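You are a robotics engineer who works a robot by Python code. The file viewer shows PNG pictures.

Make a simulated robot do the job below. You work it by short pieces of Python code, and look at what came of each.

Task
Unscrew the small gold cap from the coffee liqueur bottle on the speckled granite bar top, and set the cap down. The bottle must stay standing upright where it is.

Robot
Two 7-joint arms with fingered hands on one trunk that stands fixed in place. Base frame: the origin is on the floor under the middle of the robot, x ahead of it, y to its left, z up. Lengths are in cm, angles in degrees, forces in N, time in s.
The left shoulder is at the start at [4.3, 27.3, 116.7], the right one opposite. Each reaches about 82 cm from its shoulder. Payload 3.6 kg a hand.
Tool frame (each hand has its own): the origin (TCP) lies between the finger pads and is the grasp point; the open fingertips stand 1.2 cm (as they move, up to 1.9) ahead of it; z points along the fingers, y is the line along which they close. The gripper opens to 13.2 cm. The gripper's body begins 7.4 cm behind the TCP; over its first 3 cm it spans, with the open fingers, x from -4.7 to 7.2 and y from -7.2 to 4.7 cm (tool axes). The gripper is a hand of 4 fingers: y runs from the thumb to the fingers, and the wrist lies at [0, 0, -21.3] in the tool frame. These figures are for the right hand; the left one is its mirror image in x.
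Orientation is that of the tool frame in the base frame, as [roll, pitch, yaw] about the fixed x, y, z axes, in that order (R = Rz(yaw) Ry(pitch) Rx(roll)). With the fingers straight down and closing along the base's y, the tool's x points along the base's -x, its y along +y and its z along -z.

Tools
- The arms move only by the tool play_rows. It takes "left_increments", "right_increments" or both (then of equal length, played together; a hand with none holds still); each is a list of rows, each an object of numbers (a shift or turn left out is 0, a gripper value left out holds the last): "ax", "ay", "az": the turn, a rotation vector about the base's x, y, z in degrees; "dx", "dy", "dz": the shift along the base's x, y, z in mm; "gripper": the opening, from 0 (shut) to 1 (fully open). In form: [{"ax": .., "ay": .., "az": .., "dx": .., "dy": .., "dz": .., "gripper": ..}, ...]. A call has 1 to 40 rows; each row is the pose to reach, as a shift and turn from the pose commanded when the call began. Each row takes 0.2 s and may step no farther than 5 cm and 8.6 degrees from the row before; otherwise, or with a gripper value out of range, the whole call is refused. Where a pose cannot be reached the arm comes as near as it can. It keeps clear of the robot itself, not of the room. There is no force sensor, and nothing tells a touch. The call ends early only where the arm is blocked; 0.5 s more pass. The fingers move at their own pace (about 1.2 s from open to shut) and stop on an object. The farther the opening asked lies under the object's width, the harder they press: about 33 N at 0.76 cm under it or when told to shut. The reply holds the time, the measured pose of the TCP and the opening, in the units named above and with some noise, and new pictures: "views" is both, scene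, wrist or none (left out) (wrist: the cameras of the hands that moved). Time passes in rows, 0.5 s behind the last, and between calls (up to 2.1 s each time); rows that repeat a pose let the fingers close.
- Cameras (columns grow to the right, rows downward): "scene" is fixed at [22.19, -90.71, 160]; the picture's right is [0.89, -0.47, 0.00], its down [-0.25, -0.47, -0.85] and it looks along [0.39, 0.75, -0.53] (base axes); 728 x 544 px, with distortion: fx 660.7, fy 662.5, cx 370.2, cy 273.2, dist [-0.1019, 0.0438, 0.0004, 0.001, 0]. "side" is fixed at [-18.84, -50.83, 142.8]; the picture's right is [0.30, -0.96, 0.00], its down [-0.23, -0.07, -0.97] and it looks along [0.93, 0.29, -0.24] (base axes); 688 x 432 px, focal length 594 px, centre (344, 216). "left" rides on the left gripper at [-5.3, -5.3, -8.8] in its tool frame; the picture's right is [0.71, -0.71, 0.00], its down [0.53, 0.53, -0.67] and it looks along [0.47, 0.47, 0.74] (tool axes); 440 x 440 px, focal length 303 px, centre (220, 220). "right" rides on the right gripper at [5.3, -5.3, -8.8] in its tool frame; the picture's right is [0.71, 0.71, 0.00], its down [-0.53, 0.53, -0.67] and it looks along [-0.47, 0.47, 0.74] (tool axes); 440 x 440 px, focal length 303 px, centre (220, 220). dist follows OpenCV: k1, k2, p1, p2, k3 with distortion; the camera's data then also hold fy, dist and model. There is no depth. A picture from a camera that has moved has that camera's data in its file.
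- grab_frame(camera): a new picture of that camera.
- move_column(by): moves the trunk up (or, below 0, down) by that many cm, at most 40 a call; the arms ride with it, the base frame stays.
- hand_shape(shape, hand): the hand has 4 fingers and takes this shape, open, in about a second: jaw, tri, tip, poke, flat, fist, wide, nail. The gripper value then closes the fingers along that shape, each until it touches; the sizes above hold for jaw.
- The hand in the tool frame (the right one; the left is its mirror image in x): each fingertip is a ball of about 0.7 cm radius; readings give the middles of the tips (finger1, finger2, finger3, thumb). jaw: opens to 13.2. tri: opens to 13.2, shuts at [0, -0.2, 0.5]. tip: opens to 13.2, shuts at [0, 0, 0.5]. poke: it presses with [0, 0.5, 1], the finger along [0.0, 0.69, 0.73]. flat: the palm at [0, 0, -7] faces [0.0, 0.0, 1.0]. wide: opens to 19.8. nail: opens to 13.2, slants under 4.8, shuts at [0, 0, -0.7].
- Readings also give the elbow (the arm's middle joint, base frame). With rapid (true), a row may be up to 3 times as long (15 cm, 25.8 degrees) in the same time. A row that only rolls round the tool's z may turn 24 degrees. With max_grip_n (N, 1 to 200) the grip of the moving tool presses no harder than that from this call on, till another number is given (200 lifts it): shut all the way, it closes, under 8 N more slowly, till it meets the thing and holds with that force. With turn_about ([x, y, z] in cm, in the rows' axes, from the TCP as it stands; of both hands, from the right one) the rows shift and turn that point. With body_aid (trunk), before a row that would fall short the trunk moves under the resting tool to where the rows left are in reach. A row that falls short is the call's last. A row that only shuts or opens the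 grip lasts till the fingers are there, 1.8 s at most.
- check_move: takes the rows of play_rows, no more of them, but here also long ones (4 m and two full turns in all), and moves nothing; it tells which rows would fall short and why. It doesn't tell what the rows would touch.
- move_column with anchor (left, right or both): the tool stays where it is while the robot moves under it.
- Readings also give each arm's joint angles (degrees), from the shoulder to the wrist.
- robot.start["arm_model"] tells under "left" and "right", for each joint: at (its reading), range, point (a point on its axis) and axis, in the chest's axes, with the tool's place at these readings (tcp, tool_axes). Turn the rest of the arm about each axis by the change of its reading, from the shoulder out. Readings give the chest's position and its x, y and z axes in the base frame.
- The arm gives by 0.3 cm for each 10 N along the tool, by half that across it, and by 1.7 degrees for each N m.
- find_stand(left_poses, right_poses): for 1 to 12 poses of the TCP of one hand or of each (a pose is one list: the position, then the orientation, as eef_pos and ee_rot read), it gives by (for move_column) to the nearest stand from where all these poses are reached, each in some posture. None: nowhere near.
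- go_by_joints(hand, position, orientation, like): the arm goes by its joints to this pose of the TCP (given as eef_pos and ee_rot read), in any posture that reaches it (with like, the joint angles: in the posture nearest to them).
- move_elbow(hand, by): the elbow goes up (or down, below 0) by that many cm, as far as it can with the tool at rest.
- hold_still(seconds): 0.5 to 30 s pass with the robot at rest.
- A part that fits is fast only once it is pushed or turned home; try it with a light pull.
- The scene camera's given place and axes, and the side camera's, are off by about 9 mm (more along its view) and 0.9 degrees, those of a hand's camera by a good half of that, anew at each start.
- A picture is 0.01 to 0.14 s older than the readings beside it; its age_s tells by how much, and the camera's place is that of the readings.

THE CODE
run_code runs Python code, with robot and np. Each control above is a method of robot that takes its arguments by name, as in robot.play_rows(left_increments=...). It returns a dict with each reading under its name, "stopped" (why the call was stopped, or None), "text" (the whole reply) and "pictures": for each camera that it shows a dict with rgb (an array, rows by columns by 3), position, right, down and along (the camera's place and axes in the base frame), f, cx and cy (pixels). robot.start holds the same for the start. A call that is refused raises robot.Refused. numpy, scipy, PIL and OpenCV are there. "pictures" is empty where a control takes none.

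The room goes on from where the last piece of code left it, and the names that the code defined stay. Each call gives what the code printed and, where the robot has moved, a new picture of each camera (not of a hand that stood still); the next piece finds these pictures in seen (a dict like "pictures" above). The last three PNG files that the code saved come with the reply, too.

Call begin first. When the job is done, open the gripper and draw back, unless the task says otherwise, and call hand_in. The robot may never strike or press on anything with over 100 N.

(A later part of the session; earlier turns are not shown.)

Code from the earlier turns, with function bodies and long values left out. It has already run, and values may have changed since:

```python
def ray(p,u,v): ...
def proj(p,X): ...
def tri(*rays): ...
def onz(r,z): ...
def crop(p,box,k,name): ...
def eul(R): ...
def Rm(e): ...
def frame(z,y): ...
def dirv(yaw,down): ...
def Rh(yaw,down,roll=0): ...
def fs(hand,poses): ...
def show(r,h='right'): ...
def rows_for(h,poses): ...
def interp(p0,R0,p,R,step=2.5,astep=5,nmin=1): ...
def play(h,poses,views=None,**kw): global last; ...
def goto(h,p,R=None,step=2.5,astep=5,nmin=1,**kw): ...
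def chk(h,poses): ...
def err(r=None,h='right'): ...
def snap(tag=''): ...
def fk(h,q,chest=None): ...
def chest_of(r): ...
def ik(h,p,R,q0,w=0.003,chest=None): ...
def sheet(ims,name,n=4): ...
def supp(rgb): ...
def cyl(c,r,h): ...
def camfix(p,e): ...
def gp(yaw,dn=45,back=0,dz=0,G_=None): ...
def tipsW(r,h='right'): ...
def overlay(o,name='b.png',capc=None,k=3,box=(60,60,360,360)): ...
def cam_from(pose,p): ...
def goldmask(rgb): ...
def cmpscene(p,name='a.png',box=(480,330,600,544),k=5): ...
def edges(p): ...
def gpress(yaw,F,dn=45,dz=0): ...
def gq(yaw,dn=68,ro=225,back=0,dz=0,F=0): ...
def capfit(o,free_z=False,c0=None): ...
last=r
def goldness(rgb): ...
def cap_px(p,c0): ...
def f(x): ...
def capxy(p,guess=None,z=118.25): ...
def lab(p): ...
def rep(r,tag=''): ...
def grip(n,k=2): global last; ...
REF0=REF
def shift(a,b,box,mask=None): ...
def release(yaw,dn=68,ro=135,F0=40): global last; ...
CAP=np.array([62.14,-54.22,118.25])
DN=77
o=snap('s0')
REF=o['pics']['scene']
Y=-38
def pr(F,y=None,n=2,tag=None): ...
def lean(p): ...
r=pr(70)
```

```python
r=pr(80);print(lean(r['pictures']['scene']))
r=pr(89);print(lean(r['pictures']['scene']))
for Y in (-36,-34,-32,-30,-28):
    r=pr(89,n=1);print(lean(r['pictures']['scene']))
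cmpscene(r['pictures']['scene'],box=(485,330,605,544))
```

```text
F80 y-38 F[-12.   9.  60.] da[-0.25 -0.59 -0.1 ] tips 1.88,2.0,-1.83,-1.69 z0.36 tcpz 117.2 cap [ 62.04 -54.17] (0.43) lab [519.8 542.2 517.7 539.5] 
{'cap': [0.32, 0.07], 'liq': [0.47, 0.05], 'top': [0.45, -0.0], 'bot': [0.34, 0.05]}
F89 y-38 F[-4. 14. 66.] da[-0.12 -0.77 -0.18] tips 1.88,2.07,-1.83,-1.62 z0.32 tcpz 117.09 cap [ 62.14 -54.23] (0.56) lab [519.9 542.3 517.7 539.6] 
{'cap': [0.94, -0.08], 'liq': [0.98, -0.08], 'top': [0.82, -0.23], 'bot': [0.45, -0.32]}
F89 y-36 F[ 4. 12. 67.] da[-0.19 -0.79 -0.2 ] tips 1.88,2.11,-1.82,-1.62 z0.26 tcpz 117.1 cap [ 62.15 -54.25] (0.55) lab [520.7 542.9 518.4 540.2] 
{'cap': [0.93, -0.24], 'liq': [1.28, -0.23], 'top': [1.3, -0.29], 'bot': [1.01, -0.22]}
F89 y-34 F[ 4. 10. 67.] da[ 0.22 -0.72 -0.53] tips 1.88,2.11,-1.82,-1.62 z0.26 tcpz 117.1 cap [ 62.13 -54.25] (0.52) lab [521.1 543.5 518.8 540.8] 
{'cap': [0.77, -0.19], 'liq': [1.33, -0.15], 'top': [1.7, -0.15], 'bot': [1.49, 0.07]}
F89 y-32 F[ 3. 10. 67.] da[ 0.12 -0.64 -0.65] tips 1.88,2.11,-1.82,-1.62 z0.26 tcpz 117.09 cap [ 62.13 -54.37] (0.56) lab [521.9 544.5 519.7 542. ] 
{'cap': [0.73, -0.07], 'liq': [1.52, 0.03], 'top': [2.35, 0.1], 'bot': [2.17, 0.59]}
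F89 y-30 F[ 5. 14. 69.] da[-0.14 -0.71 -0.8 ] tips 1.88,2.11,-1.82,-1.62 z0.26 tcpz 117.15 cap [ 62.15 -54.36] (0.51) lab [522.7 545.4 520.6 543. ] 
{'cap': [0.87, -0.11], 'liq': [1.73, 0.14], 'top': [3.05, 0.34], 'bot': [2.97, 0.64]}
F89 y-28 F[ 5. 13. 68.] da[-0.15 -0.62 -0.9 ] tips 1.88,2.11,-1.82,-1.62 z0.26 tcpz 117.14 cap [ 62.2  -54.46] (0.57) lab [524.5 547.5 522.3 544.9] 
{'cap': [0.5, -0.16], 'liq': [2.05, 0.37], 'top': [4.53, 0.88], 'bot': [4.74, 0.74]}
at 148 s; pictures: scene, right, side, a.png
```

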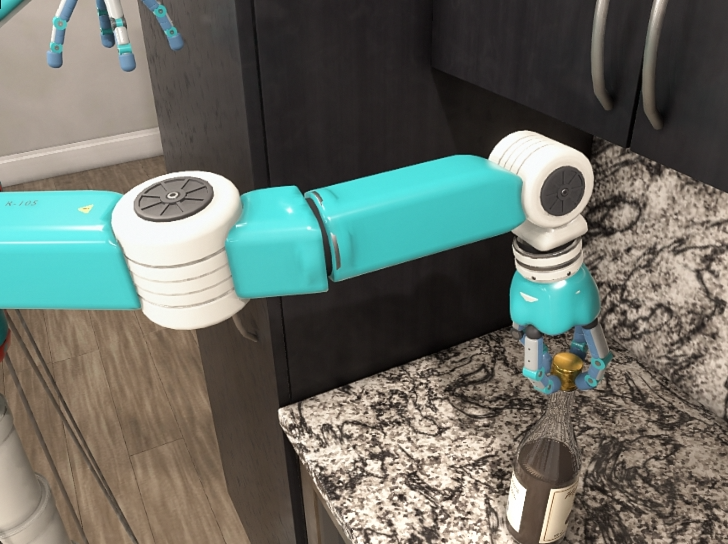

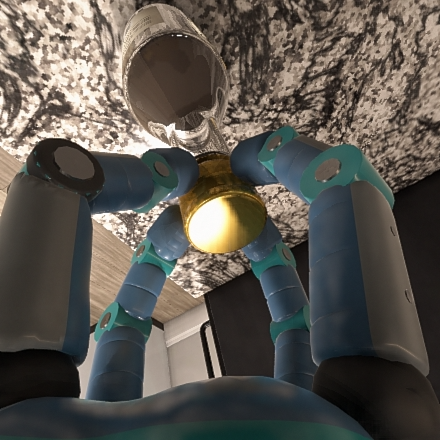

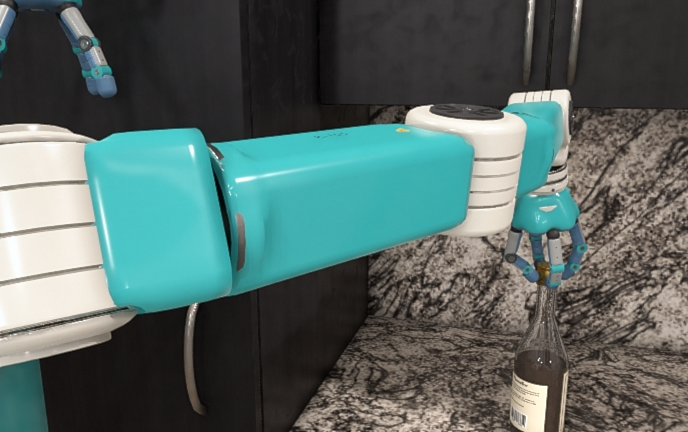

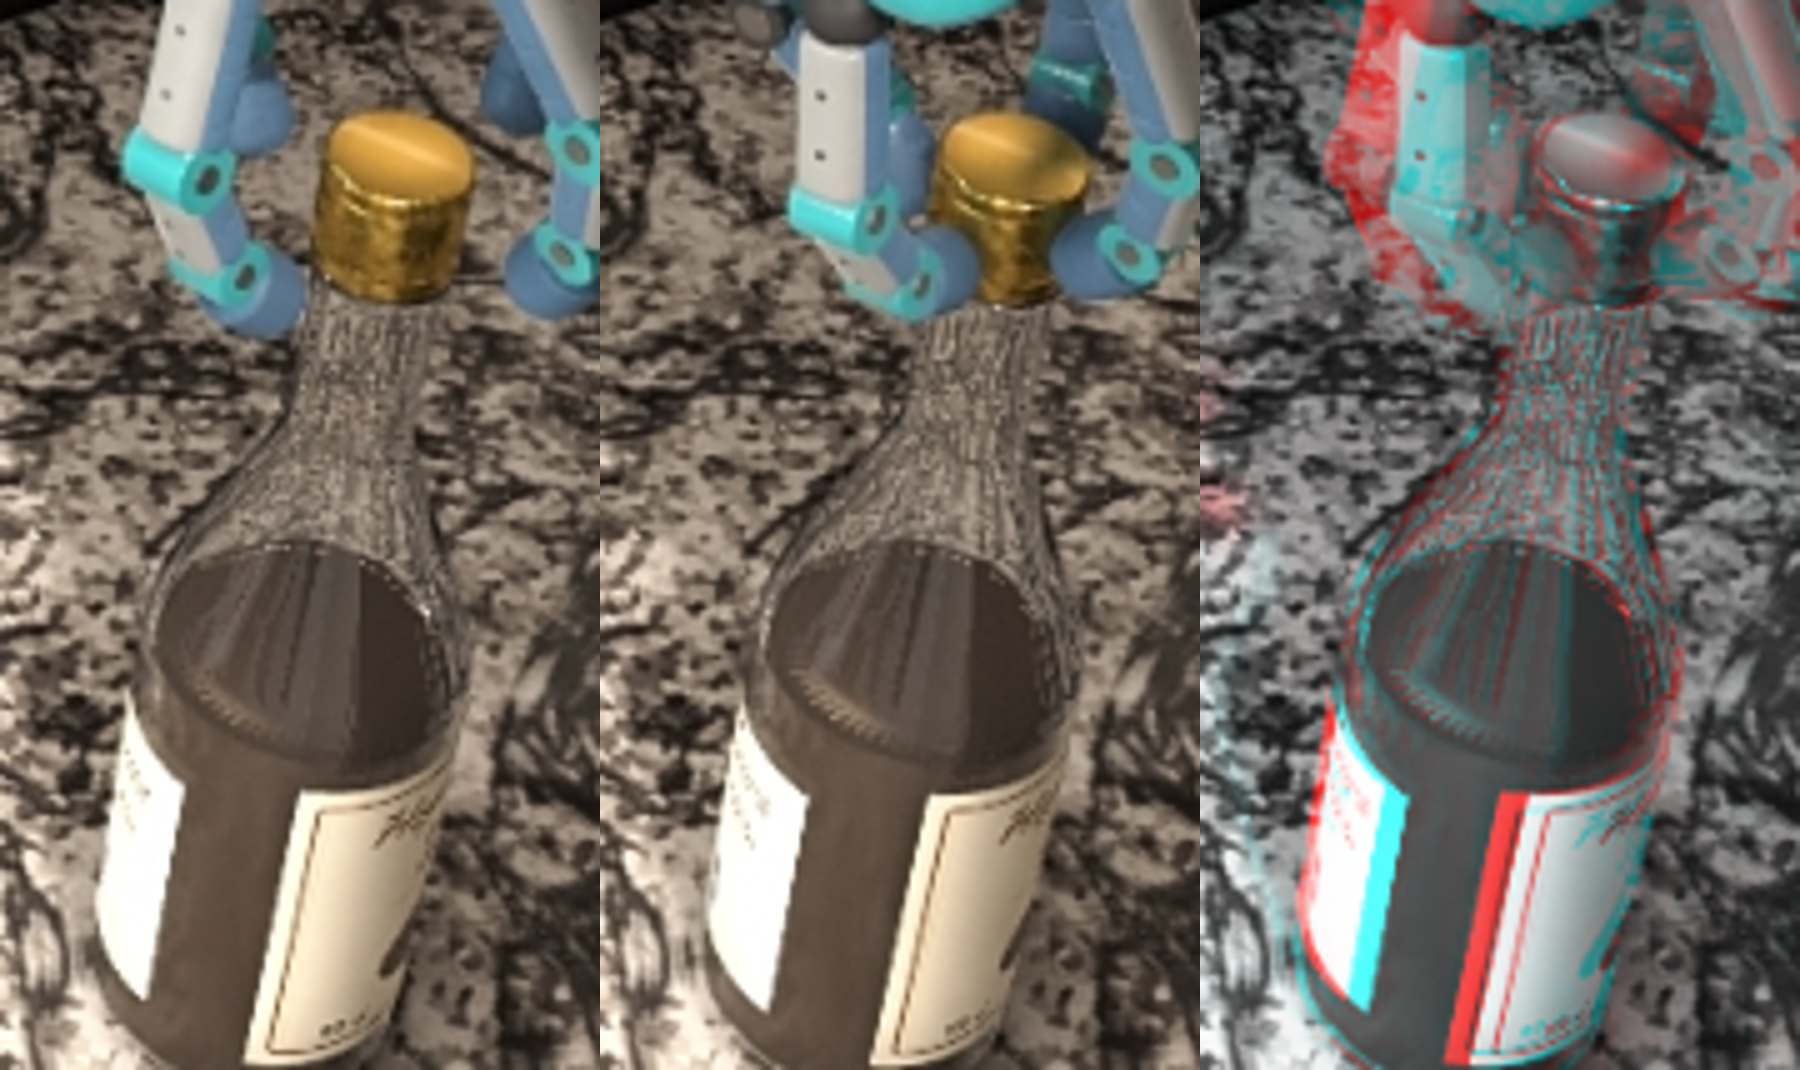

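```python
for Y in (-26,-24,-22,-20,-18):
    r=pr(89,n=1);print(lean(r['pictures']['scene'])['liq'])
cmpscene(r['pictures']['scene'],box=(485,330,605,544))
```

```text
F89 y-26 F[ 3. 12. 68.] da[-0.12 -0.94 -1.01] tips 1.88,2.11,-1.69,-1.62 z0.29 tcpz 117.13 cap [ 62.21 -54.48] (0.55) lab [524.9 548.1 522.6 545.4] 
[2.12, 0.49]
F89 y-24 F[ 5.  5. 68.] da[-0.18 -0.98 -0.73] tips 1.88,2.11,-1.69,-1.62 z0.29 tcpz 117.1 cap [ 62.25 -54.54] (0.40) lab [525.8 549.1 523.6 546.4] 
[2.4, 0.57]
F89 y-22 F[ 6.  4. 68.] da[-0.26 -0.71 -1.03] tips 1.88,2.11,-1.69,-1.62 z0.29 tcpz 117.1 cap [ 62.26 -54.53] (0.45) lab [526.  549.3 523.8 546.6] 
[2.42, 0.6]
F89 y-20 F[ 8.  4. 68.] da[-0.2  -1.03 -0.75] tips 1.88,2.11,-1.69,-1.62 z0.29 tcpz 117.09 cap [ 62.27 -54.55] (0.41) lab [527.3 550.6 525.1 548.2] 
[2.68, 0.47]
F89 y-18 F[ 8.  4. 67.] da[-0.39 -0.82 -1.16] tips 1.88,2.11,-1.69,-1.62 z0.29 tcpz 117.08 cap [ 62.29 -54.53] (0.46) lab [528.  551.4 525.8 548.9] 
[2.96, 0.48]
at 150 s; pictures: scene, right, side, a.png
```

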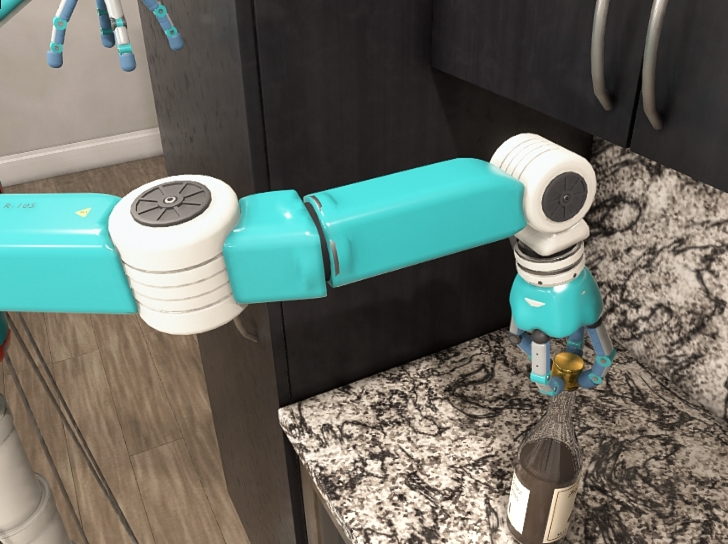

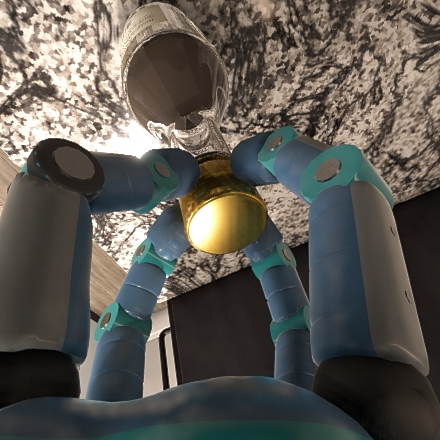

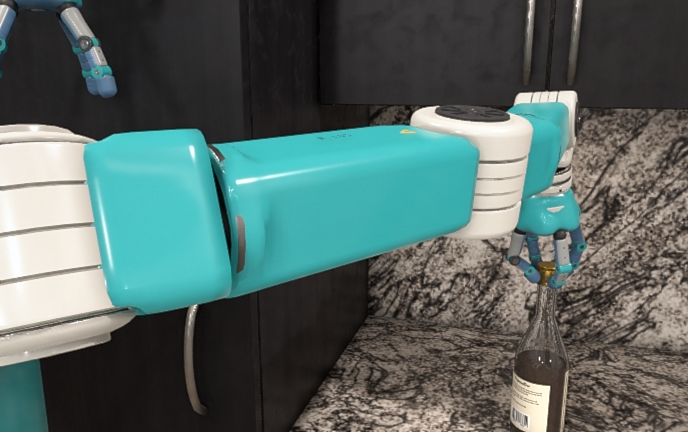

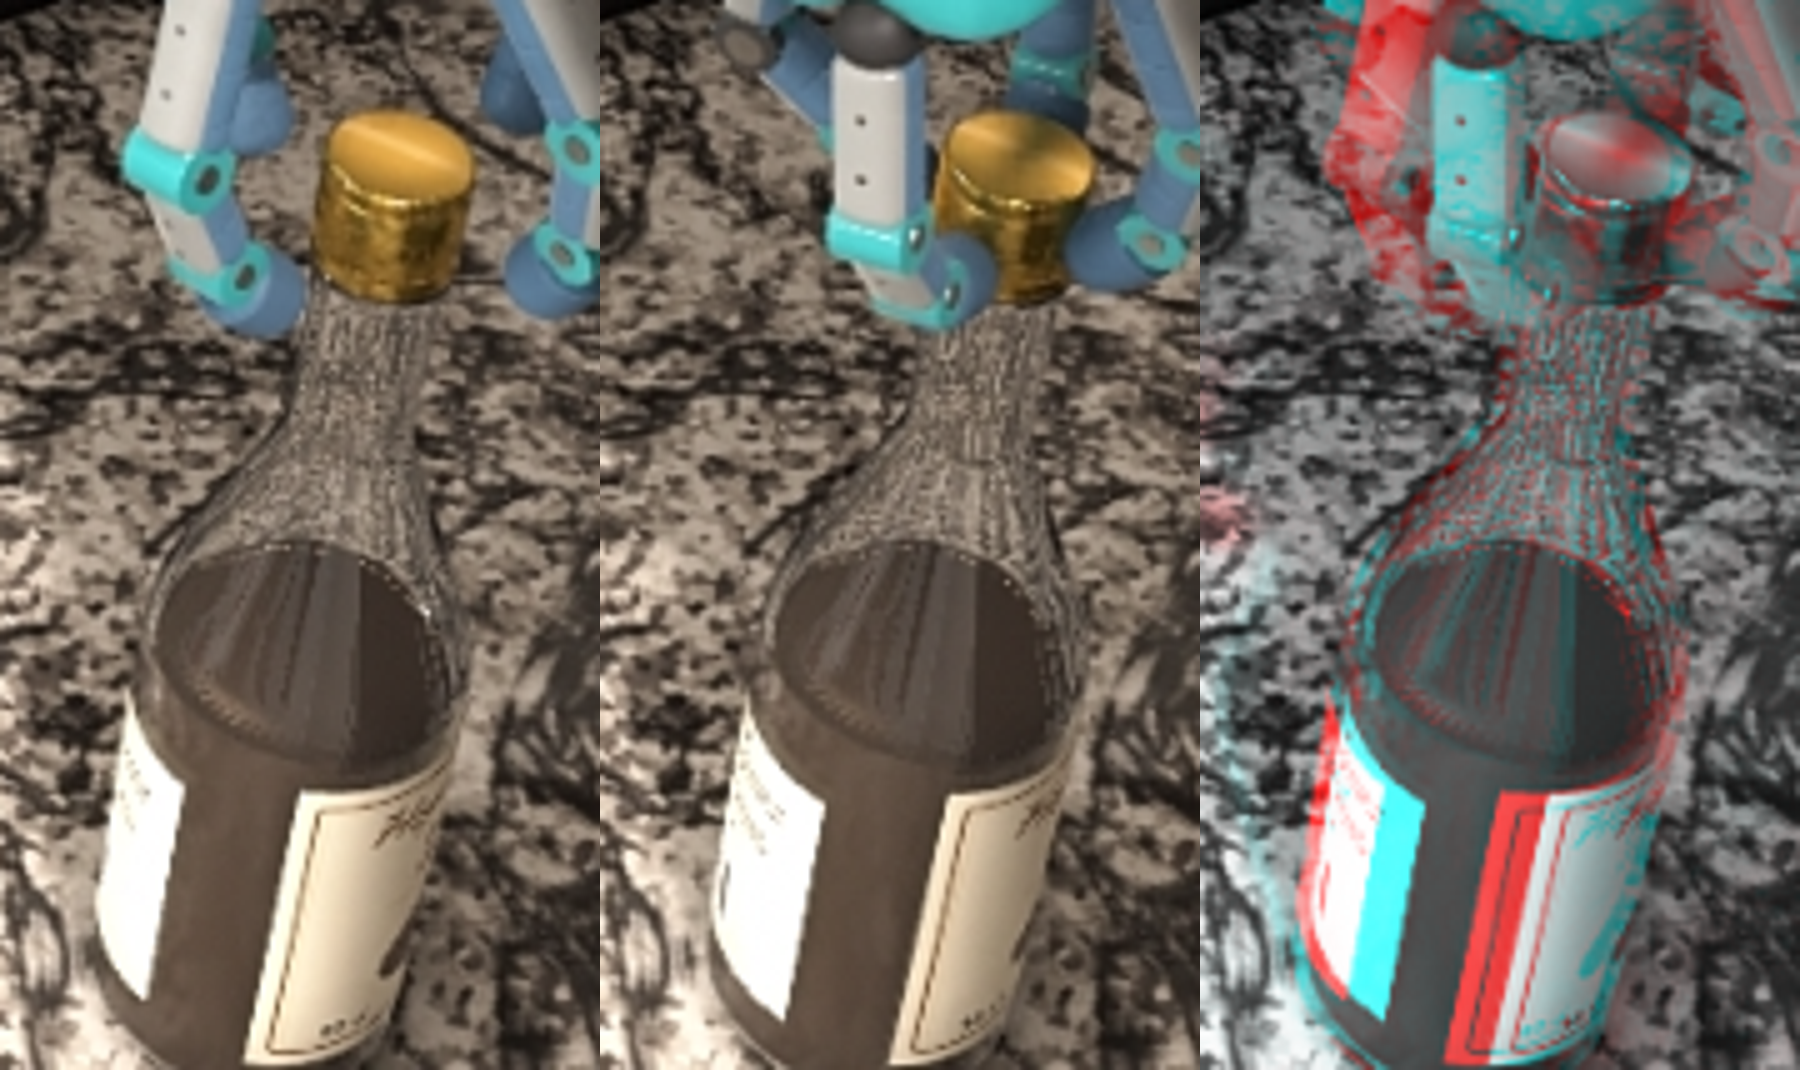

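```python
print(chk('right',[gq(y,DN,135,F=95) for y in (-10,0,10,20,30)]).split('\n')[0])
r=pr(96,n=2)
for Y in (-15,-12,-9,-6,-3):
    r=pr(96,n=1);print(lean(r['pictures']['scene'])['liq'])
cmpscene(r['pictures']['scene'],box=(485,330,605,544))
```

```text
right hand would fall short: row 5 (row 5: joint 7 at its end (1 is at the shoulder); short by 0.2 cm and 11.0 degrees; no clear posture reaches the last pose from here; it does with the tool turned by [-4.0, -14.0, -2.0] degrees about the base axes; with body_aid the robot looks for a place from which the rows are in reach)
F96 y-18 F[-6.  3. 71.] da[-0.12 -0.9  -0.93] tips 1.88,2.11,-1.69,-1.62 z0.29 tcpz 117.03 cap [ 62.3  -54.52] (0.45) lab [528.2 551.7 526.  549.1] 
F96 y-15 F[-6.  2. 71.] da[-0.23 -0.65 -1.13] tips 1.88,2.11,-1.69,-1.62 z0.29 tcpz 117.02 cap [ 62.38 -54.56] (0.49) lab [528.5 551.9 526.2 549.3] 
[3.01, 0.53]
F96 y-12 F[ 1.  3. 74.] da[-0.41 -1.04 -0.8 ] tips 1.88,2.2,-1.69,-1.55 z0.31 tcpz 117.08 cap [ 62.54 -54.69] (0.32) lab [530.7 554.3 528.4 551.5] 
[3.59, 0.24]
F96 y-9 F[-1.  2. 73.] da[-0.1  -1.25 -1.08] tips 1.88,2.2,-1.69,-1.55 z0.31 tcpz 117.08 cap [ 62.56 -54.66] (0.31) lab [531.2 554.7 528.8 552.1] 
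[3.55, 0.21]
F96 y-6 F[-0.  2. 73.] da[-0.09 -1.17 -0.78] tips 1.88,2.2,-1.69,-1.55 z0.31 tcpz 117.08 cap [ 62.59 -54.64] (0.41) lab [531.5 555.1 529.2 552.5] 
[3.68, 0.1]
F96 y-3 F[-1.  1. 73.] da[-0.1  -1.1  -0.98] tips 1.88,2.2,-1.69,-1.55 z0.31 tcpz 117.08 cap [ 62.58 -54.55] (0.31) lab [531.7 555.4 529.5 552.7] 
[3.63, -0.0]
at 153 s; pictures: scene, right, side, a.png
```

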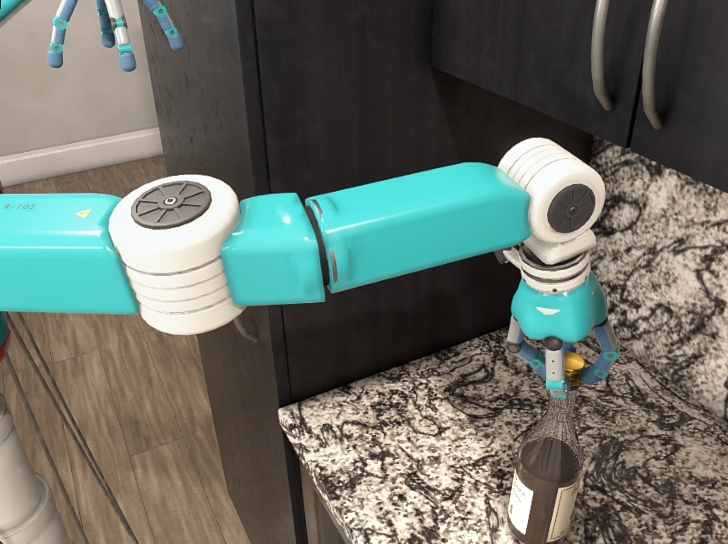

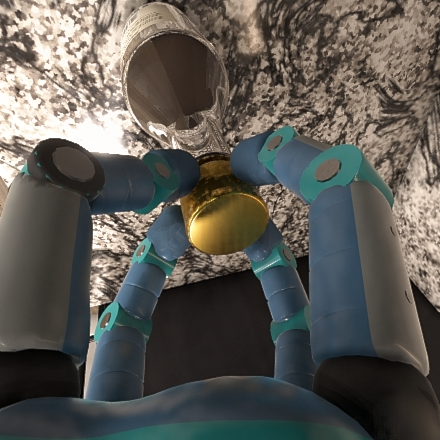

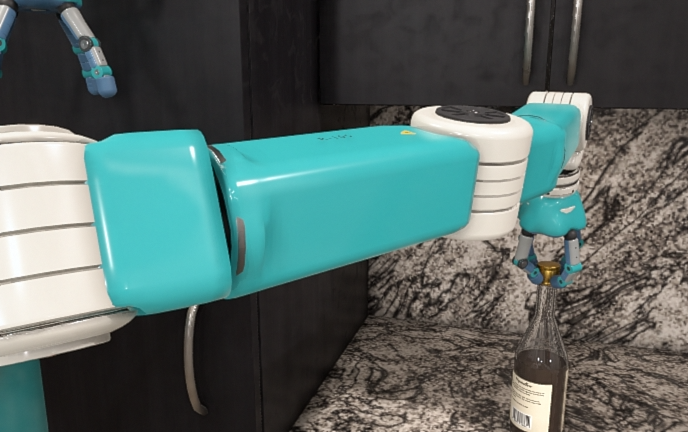

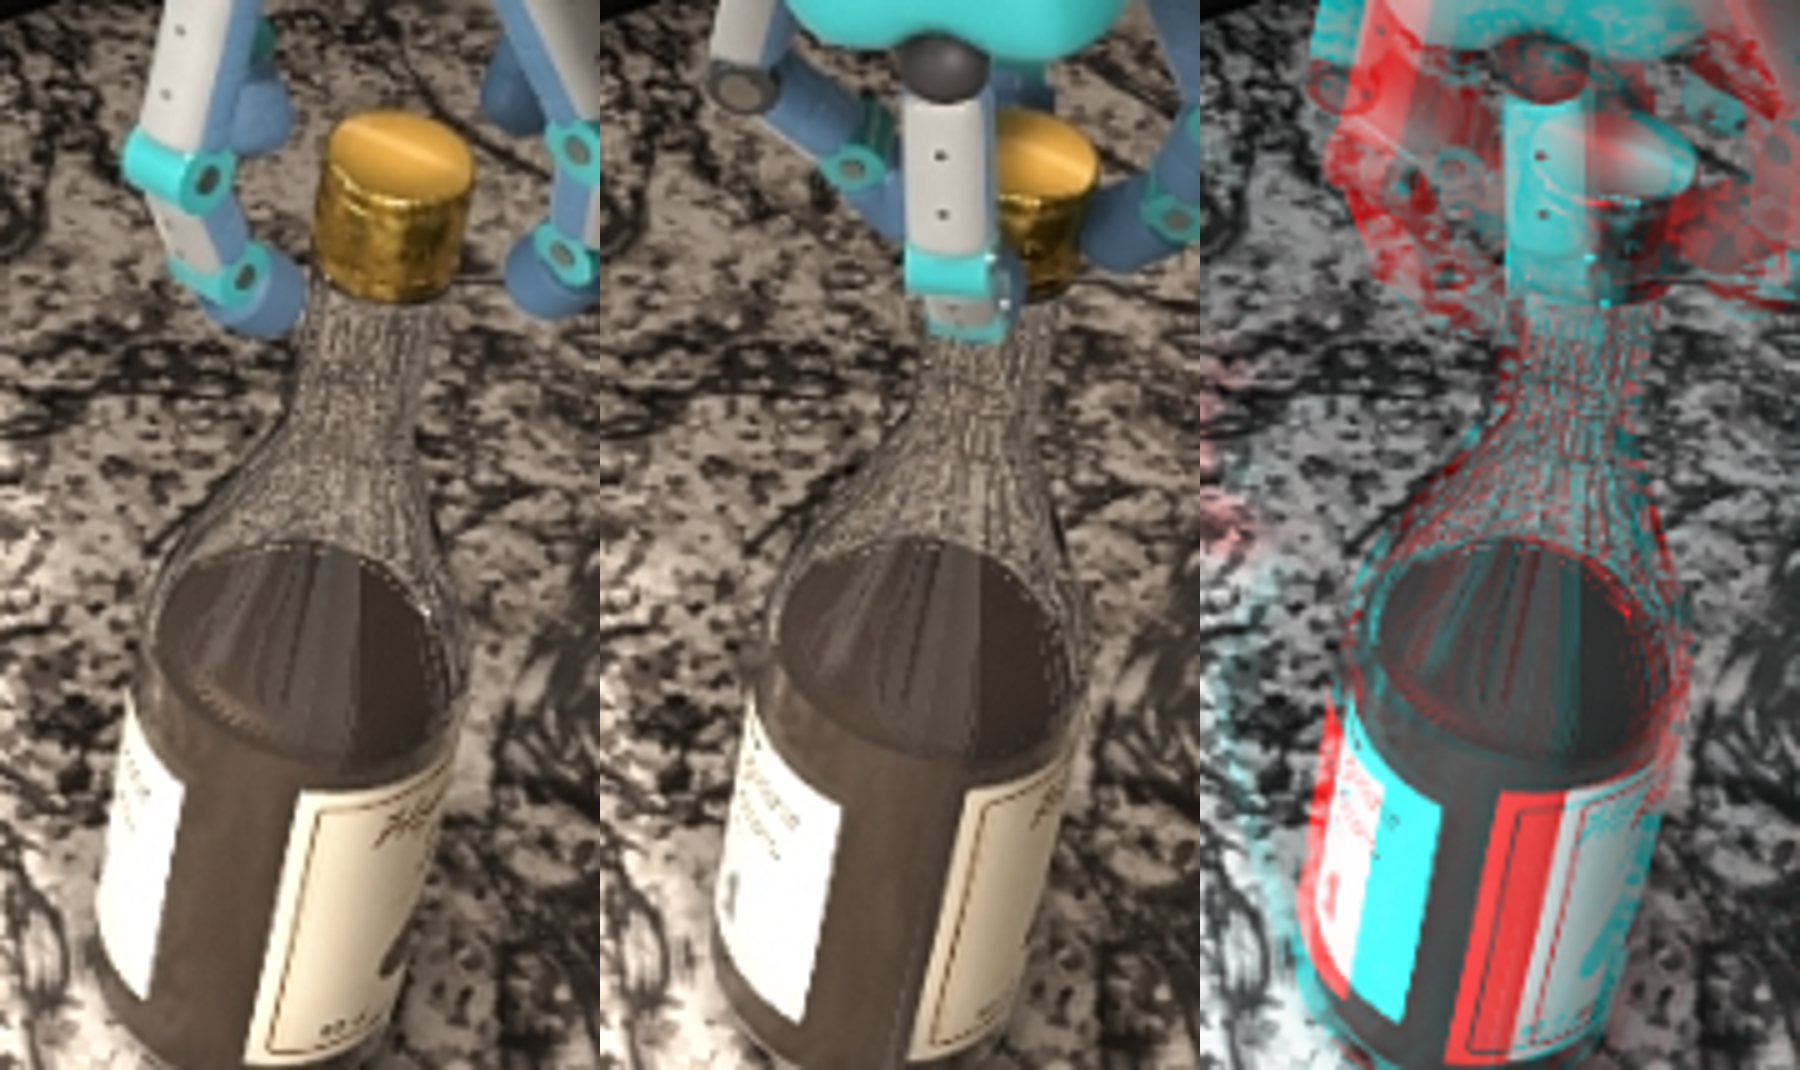

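```python
for Y in (0,3,6,9,12,15):
    r=pr(96,n=1)
show(r)
cmpscene(r['pictures']['scene'],box=(485,330,605,544))
```

```text
F96 y0 F[-1.  1. 73.] da[-0.11 -1.18 -0.6 ] tips 1.88,2.2,-1.69,-1.56 z0.30 tcpz 117.08 cap [ 62.62 -54.45] (0.20) lab [531.9 555.6 529.7 553. ] 
F96 y3 F[-1.  1. 73.] da[-0.47 -1.2  -0.64] tips 1.88,2.2,-1.69,-1.56 z0.30 tcpz 117.07 cap [ 62.63 -54.38] (0.27) lab [532.  555.6 529.8 553.1] 
F96 y6 F[-3.  1. 73.] da[-0.25 -1.35 -0.55] tips 1.88,2.2,-1.69,-1.56 z0.30 tcpz 117.06 cap [ 62.64 -54.36] (0.22) lab [532.  555.6 529.8 553.1] 
F96 y9 F[-2.  0. 73.] da[-0.44 -1.05 -0.33] tips 1.88,2.2,-1.69,-1.56 z0.30 tcpz 117.06 cap [ 62.62 -54.38] (0.22) lab [532.2 555.8 529.9 553.3] 
F96 y12 F[-2.  3. 72.] da[-0.49 -1.24 -0.36] tips 1.88,2.2,-1.69,-1.56 z0.30 tcpz 117.05 cap [ 62.6 -54.5] (0.21) lab [532.2 555.8 530.  553.3] 
F96 y15 F[ 0.  1. 72.] da[-0.33 -1.09 -0.13] tips 1.88,2.2,-1.69,-1.56 z0.30 tcpz 117.03 cap [ 62.63 -54.47] (0.16) lab [533.1 556.8 530.8 554.2] 
t 157.2 stop None right [62.11, -54.22, 117.03] [169.6, -9.4, 60.8] w 3.12
   tips [[1.88, 0.03, 0.38], [0.01, 2.2, 0.47], [-1.69, 0.1, 0.21], [0.02, -1.56, 0.12]] q [79.5, 50.7, -58.7, 16.0, -93.2, 82.3, -169.3] elbow [30.92, -43.57, 136.02]
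at 157 s; pictures: scene, right, side, a.png
```

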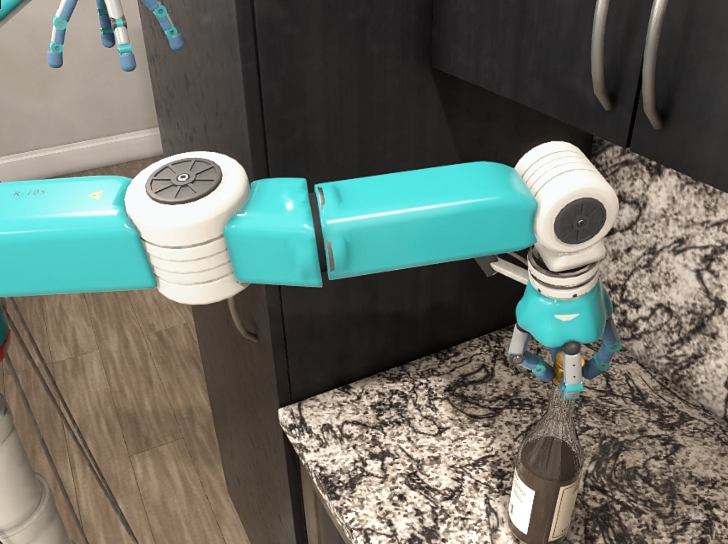

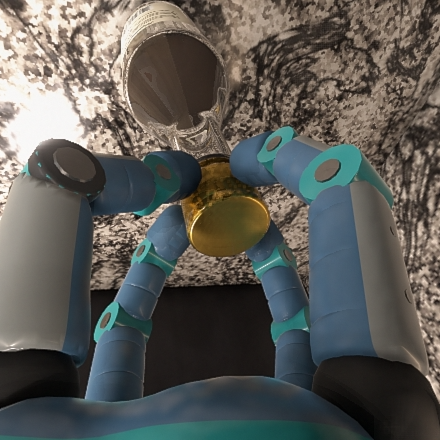

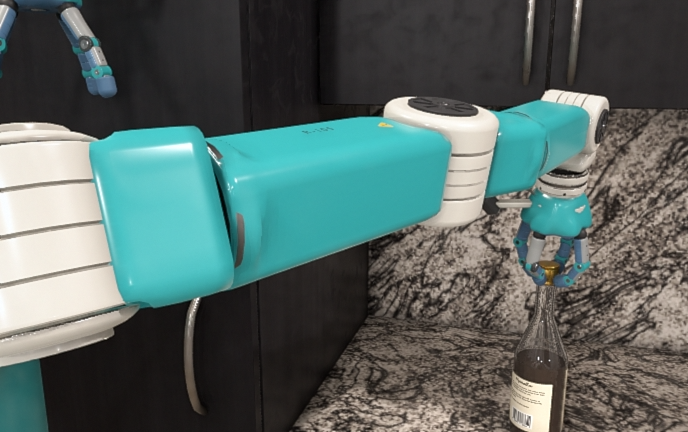

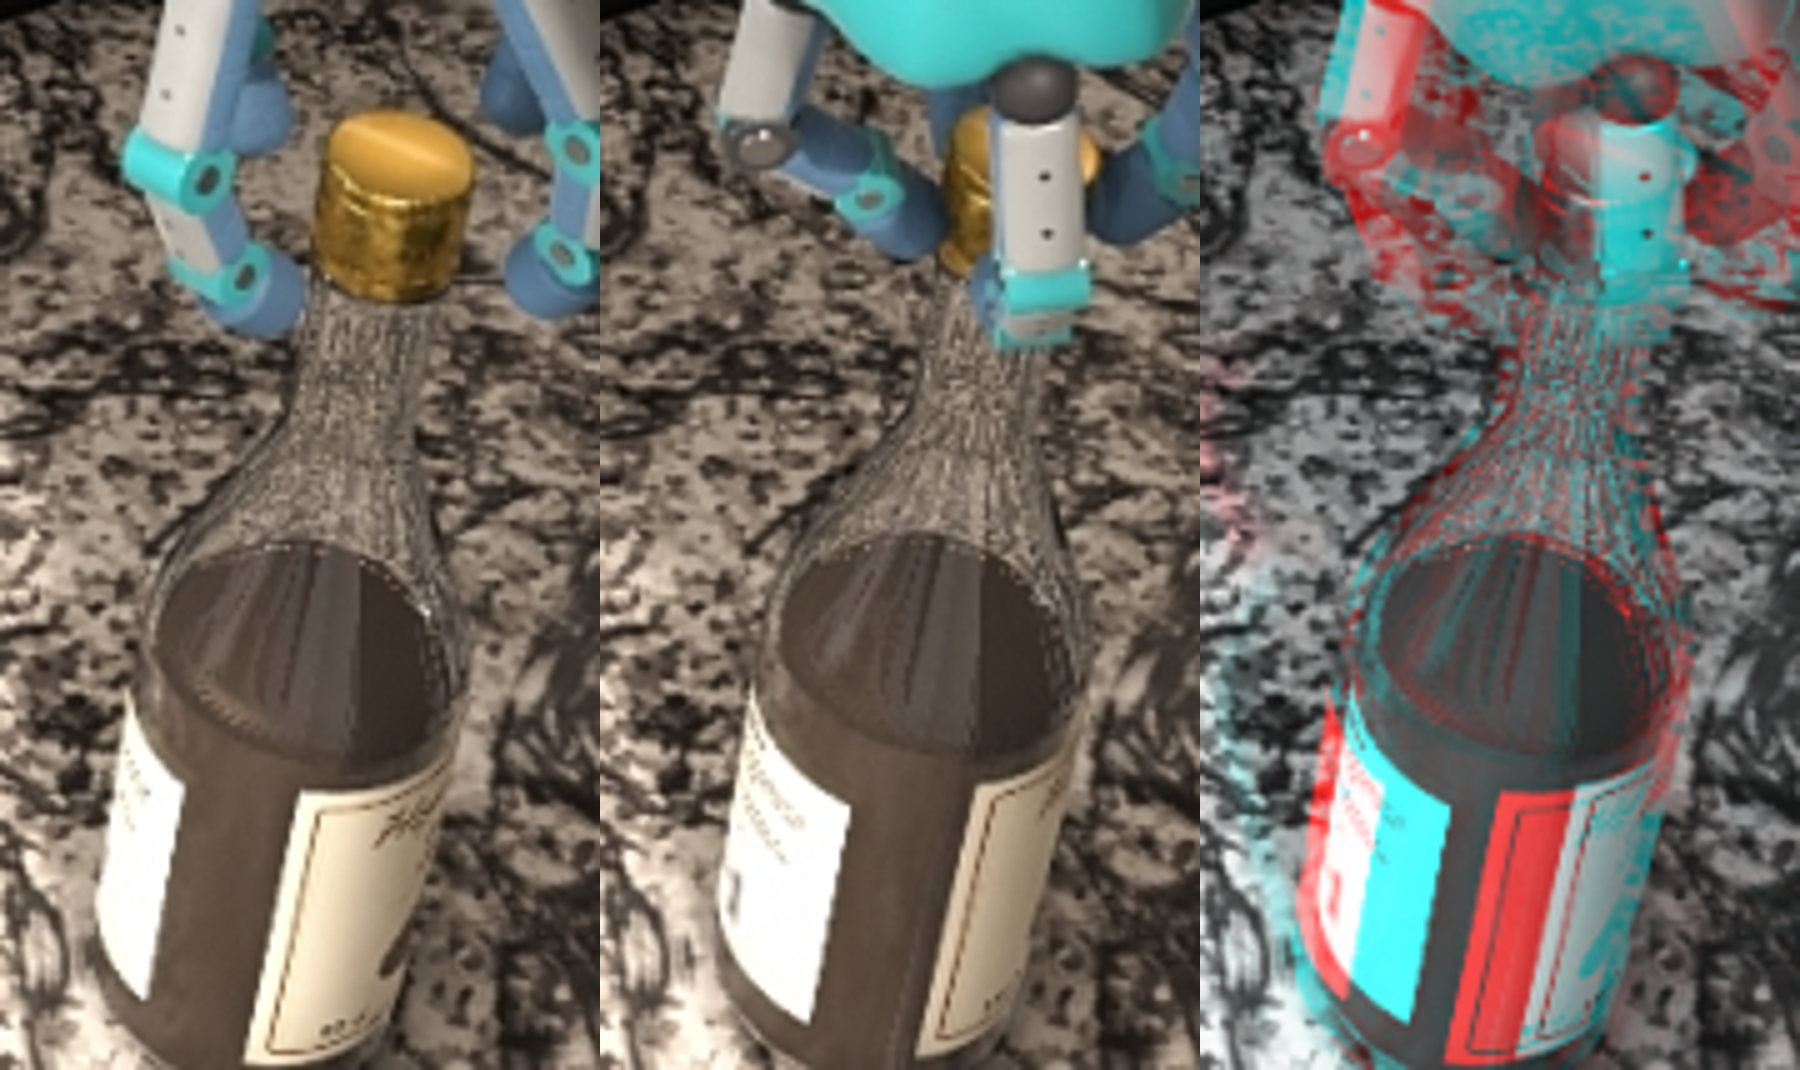

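```python
pr(70,n=3);pr(48,n=3);rep(grip(22),'g22');pr(32);rep(grip(10),'g10');pr(22);rep(grip(3),'g3')
r=robot.play_rows(right_increments=[{'gripper':g} for g in (0.24,0.27,0.3,0.35,0.4,0.45)],views='both');last=r
Y=15;pr(0)
r=play('right',[gq(y,DN,135) for y in (10,4,-2,-8,-14,-20,-26,-32,-38)],views='both');Y=-38;rep(r,'back')
o=snap('s1');print(capfit(o),capfit(o,True));REF=REF0;cmpscene(o['pics']['scene'],box=(485,330,605,544))
```

```text
F70 y15 F[-1.  3. 48.] da[-0.18 -0.83  0.02] tips 1.88,2.2,-1.69,-1.56 z0.30 tcpz 117.09 cap [ 62.6  -54.46] (0.22) lab [533.1 556.8 530.8 554.2] 
F48 y15 F[ 0.  5. 26.] da[-0.3  -0.43  0.07] tips 1.88,2.2,-1.69,-1.56 z0.30 tcpz 117.08 cap [ 62.59 -54.45] (0.23) lab [533.1 556.7 530.8 554.1] 
g22 F[-1.  5. 27.] da[-0.3  -0.43  0.07] tips 1.93,2.2,-1.78,-1.49 z0.34 tcpz 117.12 cap [ 62.57 -54.44] (0.20) lab [532.9 556.6 530.7 554.1] 
F32 y15 F[-3.  5.  7.] da[-0.24 -0.12  0.02] tips 1.93,2.2,-1.78,-1.49 z0.34 tcpz 117.02 cap [ 62.53 -54.44] (0.16) lab [532.8 556.5 530.7 553.9] 
g10 F[-5.  5.  9.] da[-0.24 -0.12  0.02] tips 2.02,2.29,-1.74,-1.6 z0.40 tcpz 117.07 cap [ 62.5  -54.41] (0.24) lab [532.7 556.4 530.6 553.8] 
F22 y15 F[-6.  5.  5.] da[-0.2  -0.04  0.04] tips 2.02,2.32,-1.74,-1.6 z0.41 tcpz 117.26 cap [ 62.49 -54.46] (0.14) lab [532.7 556.4 530.6 553.8] 
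g3 F[-5.  6.  7.] da[-0.2  -0.04  0.04] tips 2.14,2.32,-1.85,-1.68 z0.50 tcpz 117.3 cap [ 62.53 -54.4 ] (0.17) lab [532.7 556.3 530.5 553.8] 
F0 y15 F[-5.  9. -3.] da[-0.15  0.05  0.05] tips 3.6,3.54,-3.61,-3.59 z0.51 tcpz 117.66 cap [ 62.72 -54.25] (0.13) lab [532.9 556.6 530.7 553.9] 
back F[2. 6. 2.] da[ 0.17 -0.02 -0.12] tips 3.6,3.54,-3.61,-3.59 z0.51 tcpz 117.81 cap [ 62.67 -54.21] (0.36) lab [532.9 556.6 530.7 553.9] 
(array([ 62.67, -54.48, 118.25]), np.float64(1.05)) (array([ 62.65, -54.55, 118.14]), np.float64(0.94))
at 168 s; pictures: scene, right, left, side, a.png
```

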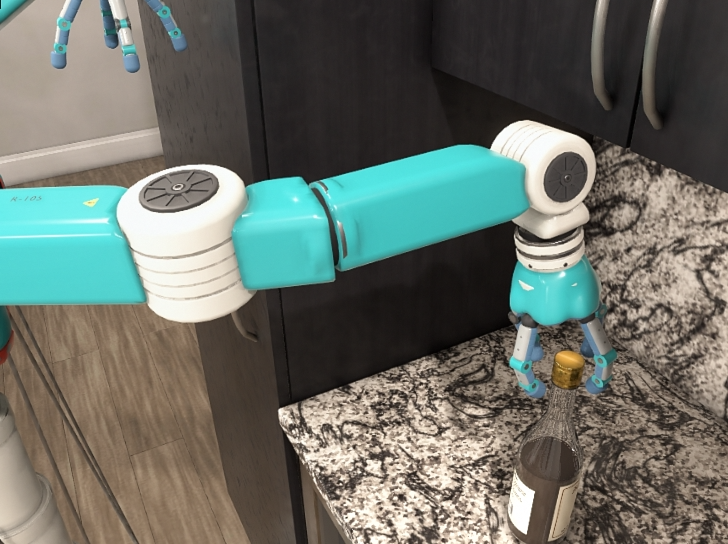

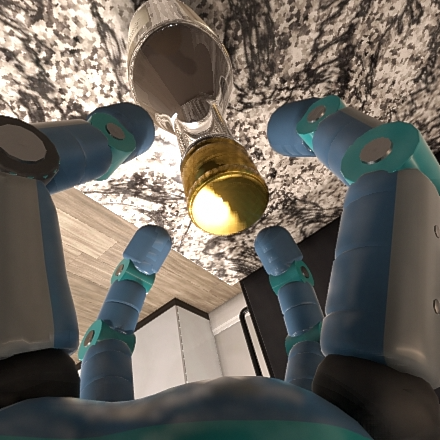

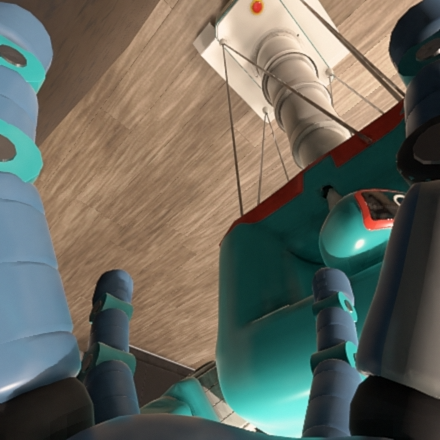

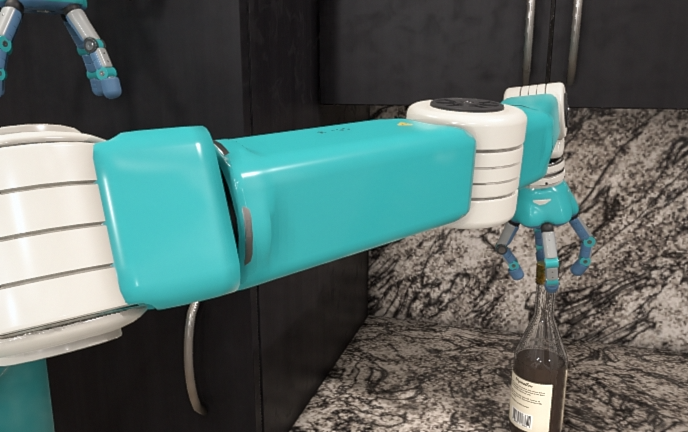

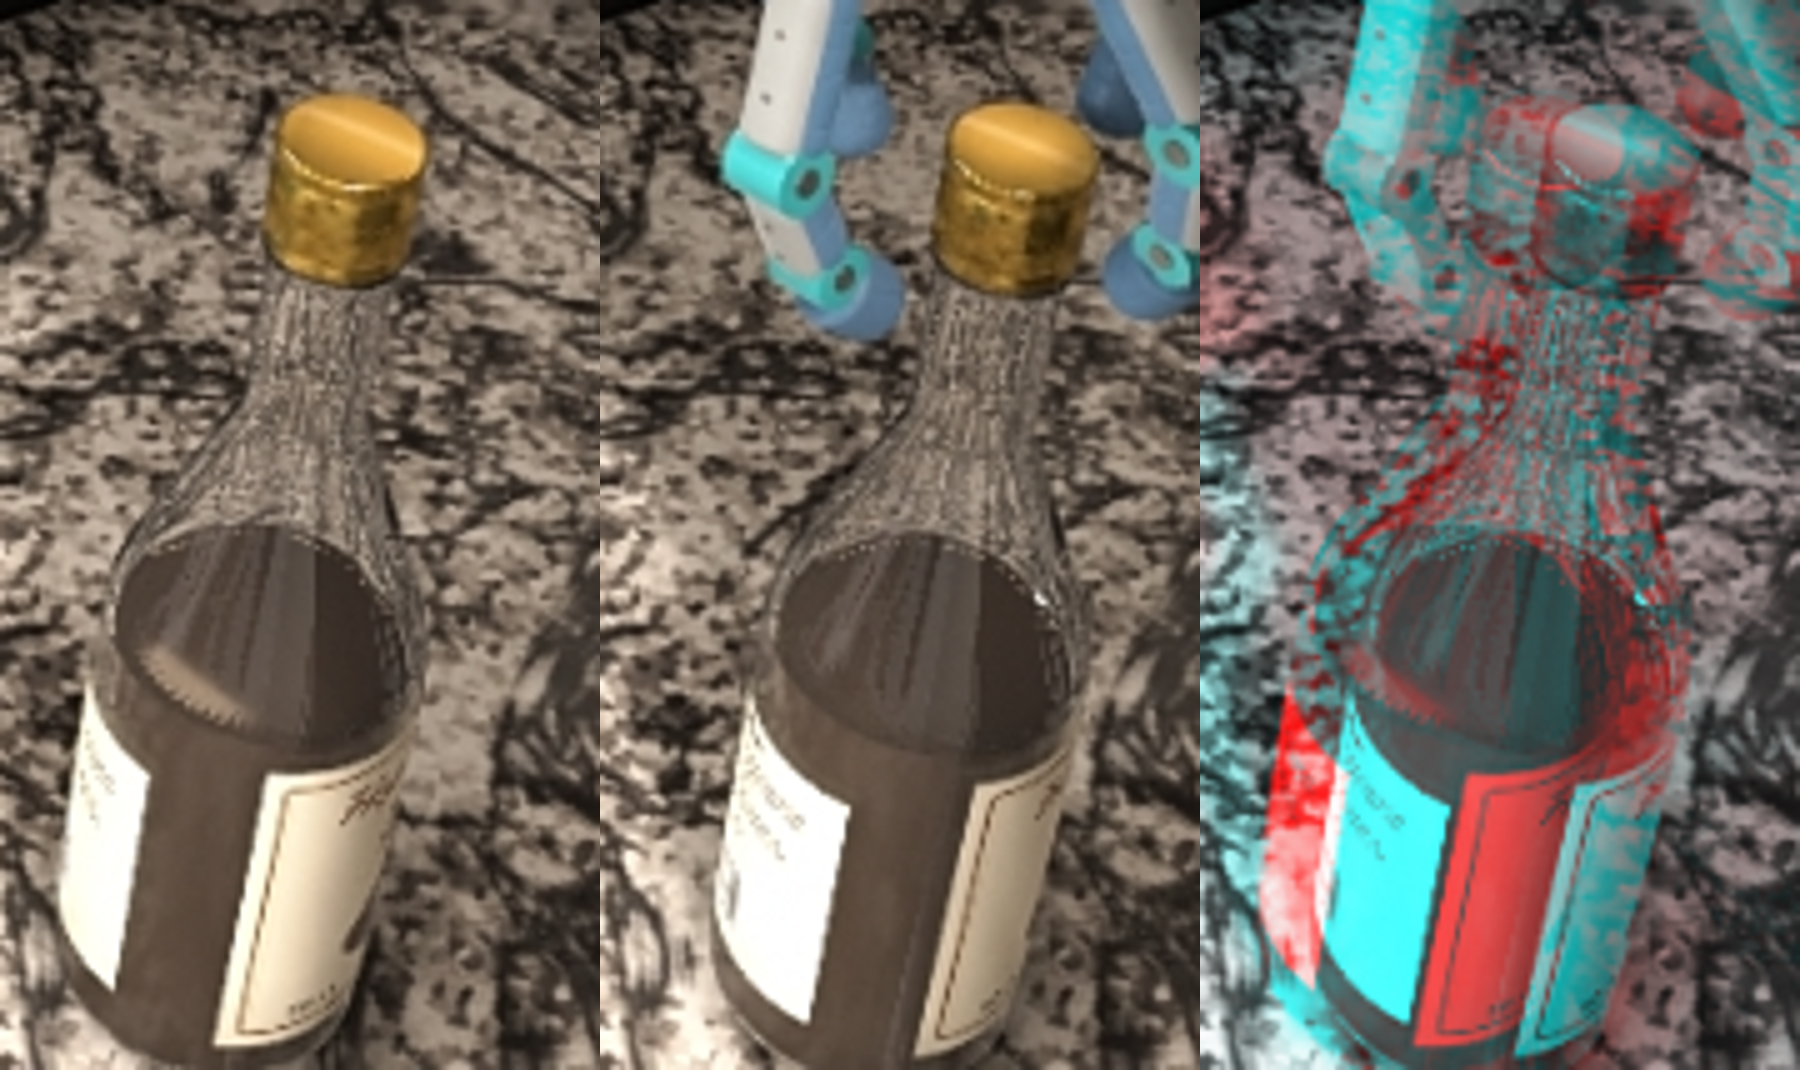

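```python
CAP=np.array([62.63,-54.34,118.28]);G=CAP-[0,0,1.15];DN=70
print(chk('right',[gq(y,DN,135) for y in (-38,-58,-40,-20,0,8,14)]).split('\n')[0])
r=goto('right',*gq(-38,DN,135),astep=3)
r=play('right',[gq(y,DN,135) for y in (-44,-51,-58)],views='both');Y=-58;rep(r,'open');show(r)
r=robot.play_rows(right_increments=[{'gripper':0.3}])
rep(grip(4,3),'g4');pr(8);rep(grip(8),'g8')
for a,b in ((-58,-46),(-46,-22),(-22,14)):
    ys=np.arange(a+4,b+0.1,4)
    r=play('right',[gq(y,DN,135,F=8,dz=(y+58)/360*0.3) for y in ys],views='both');Y=b;rep(r,f'y{b}')
    if r['stopped'] or lab(r['pictures']['scene'])[0]>535.5: break
show(r)
```

```text
every row is in reach
open F[ 4. -2. -2.] da[ 0.01 -0.11  0.03] tips 3.6,3.54,-3.61,-3.59 z0.51 tcpz 117.54 cap [ 62.83 -54.24] (0.88) lab [532.9 556.6 530.7 553.9] 
t 170.4 stop None right [62.61, -54.23, 117.54] [165.6, -14.1, -11.2] w 5.85
   tips [[3.6, 0.0, 0.57], [0.03, 3.54, 0.55], [-3.61, -0.01, 0.53], [-0.04, -3.59, 0.39]] q [78.5, 56.1, -66.8, 41.3, -107.8, 82.9, -75.3] elbow [29.87, -45.78, 136.19]
g4 F[ 4.  1. -2.] da[ 0.13 -0.03  0.05] tips 2.17,2.05,-2.18,-2.11 z0.49 tcpz 117.53 cap [ 62.84 -54.26] (0.39) lab [532.9 556.6 530.7 553.9] 
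F8 y-58 F[9. 5. 4.] da[ 0.11 -0.13  0.05] tips 2.17,2.05,-2.03,-2.11 z0.50 tcpz 117.5 cap [ 62.86 -54.26] (0.35) lab [532.9 556.6 530.7 553.9] 
g8 F[6. 5. 4.] da[ 0.13 -0.03  0.05] tips 2.02,1.91,-2.03,-2.07 z0.43 tcpz 117.48 cap [ 62.84 -54.27] (0.27) lab [532.9 556.6 530.7 553.9] 
y-46 F[-7.  9.  1.] da[ 0.23 -0.    0.08] tips 2.02,1.91,-2.04,-2.07 z0.46 tcpz 117.47 cap [ 62.74 -54.23] (0.66) lab [532.8 556.5 530.6 553.9] 
y-22 F[-3. 10.  2.] da[0.21 0.09 0.18] tips 2.02,1.91,-2.0,-2.07 z0.44 tcpz 117.48 cap [ 62.54 -54.4 ] (0.53) lab [532.9 556.6 530.7 554. ] 
y14 F[-3. 10.  3.] da[ 0.25  0.23 -0.1 ] tips 2.02,2.1,-2.0,-2.07 z0.46 tcpz 117.52 cap [ 62.47 -54.46] (0.21) lab [532.9 556.6 530.7 554. ] 
t 179.4 stop None right [62.44, -54.22, 117.52] [165.9, -14.1, 60.6] w 2.94
   tips [[2.02, 0.01, 0.42], [-0.01, 2.1, 0.53], [-2.0, 0.0, 0.43], [0.01, -2.07, 0.45]] q [73.2, 61.2, -57.4, 37.2, -88.5, 77.3, -159.0] elbow [27.31, -48.37, 135.35]
at 179 s; pictures: scene, right, side
```

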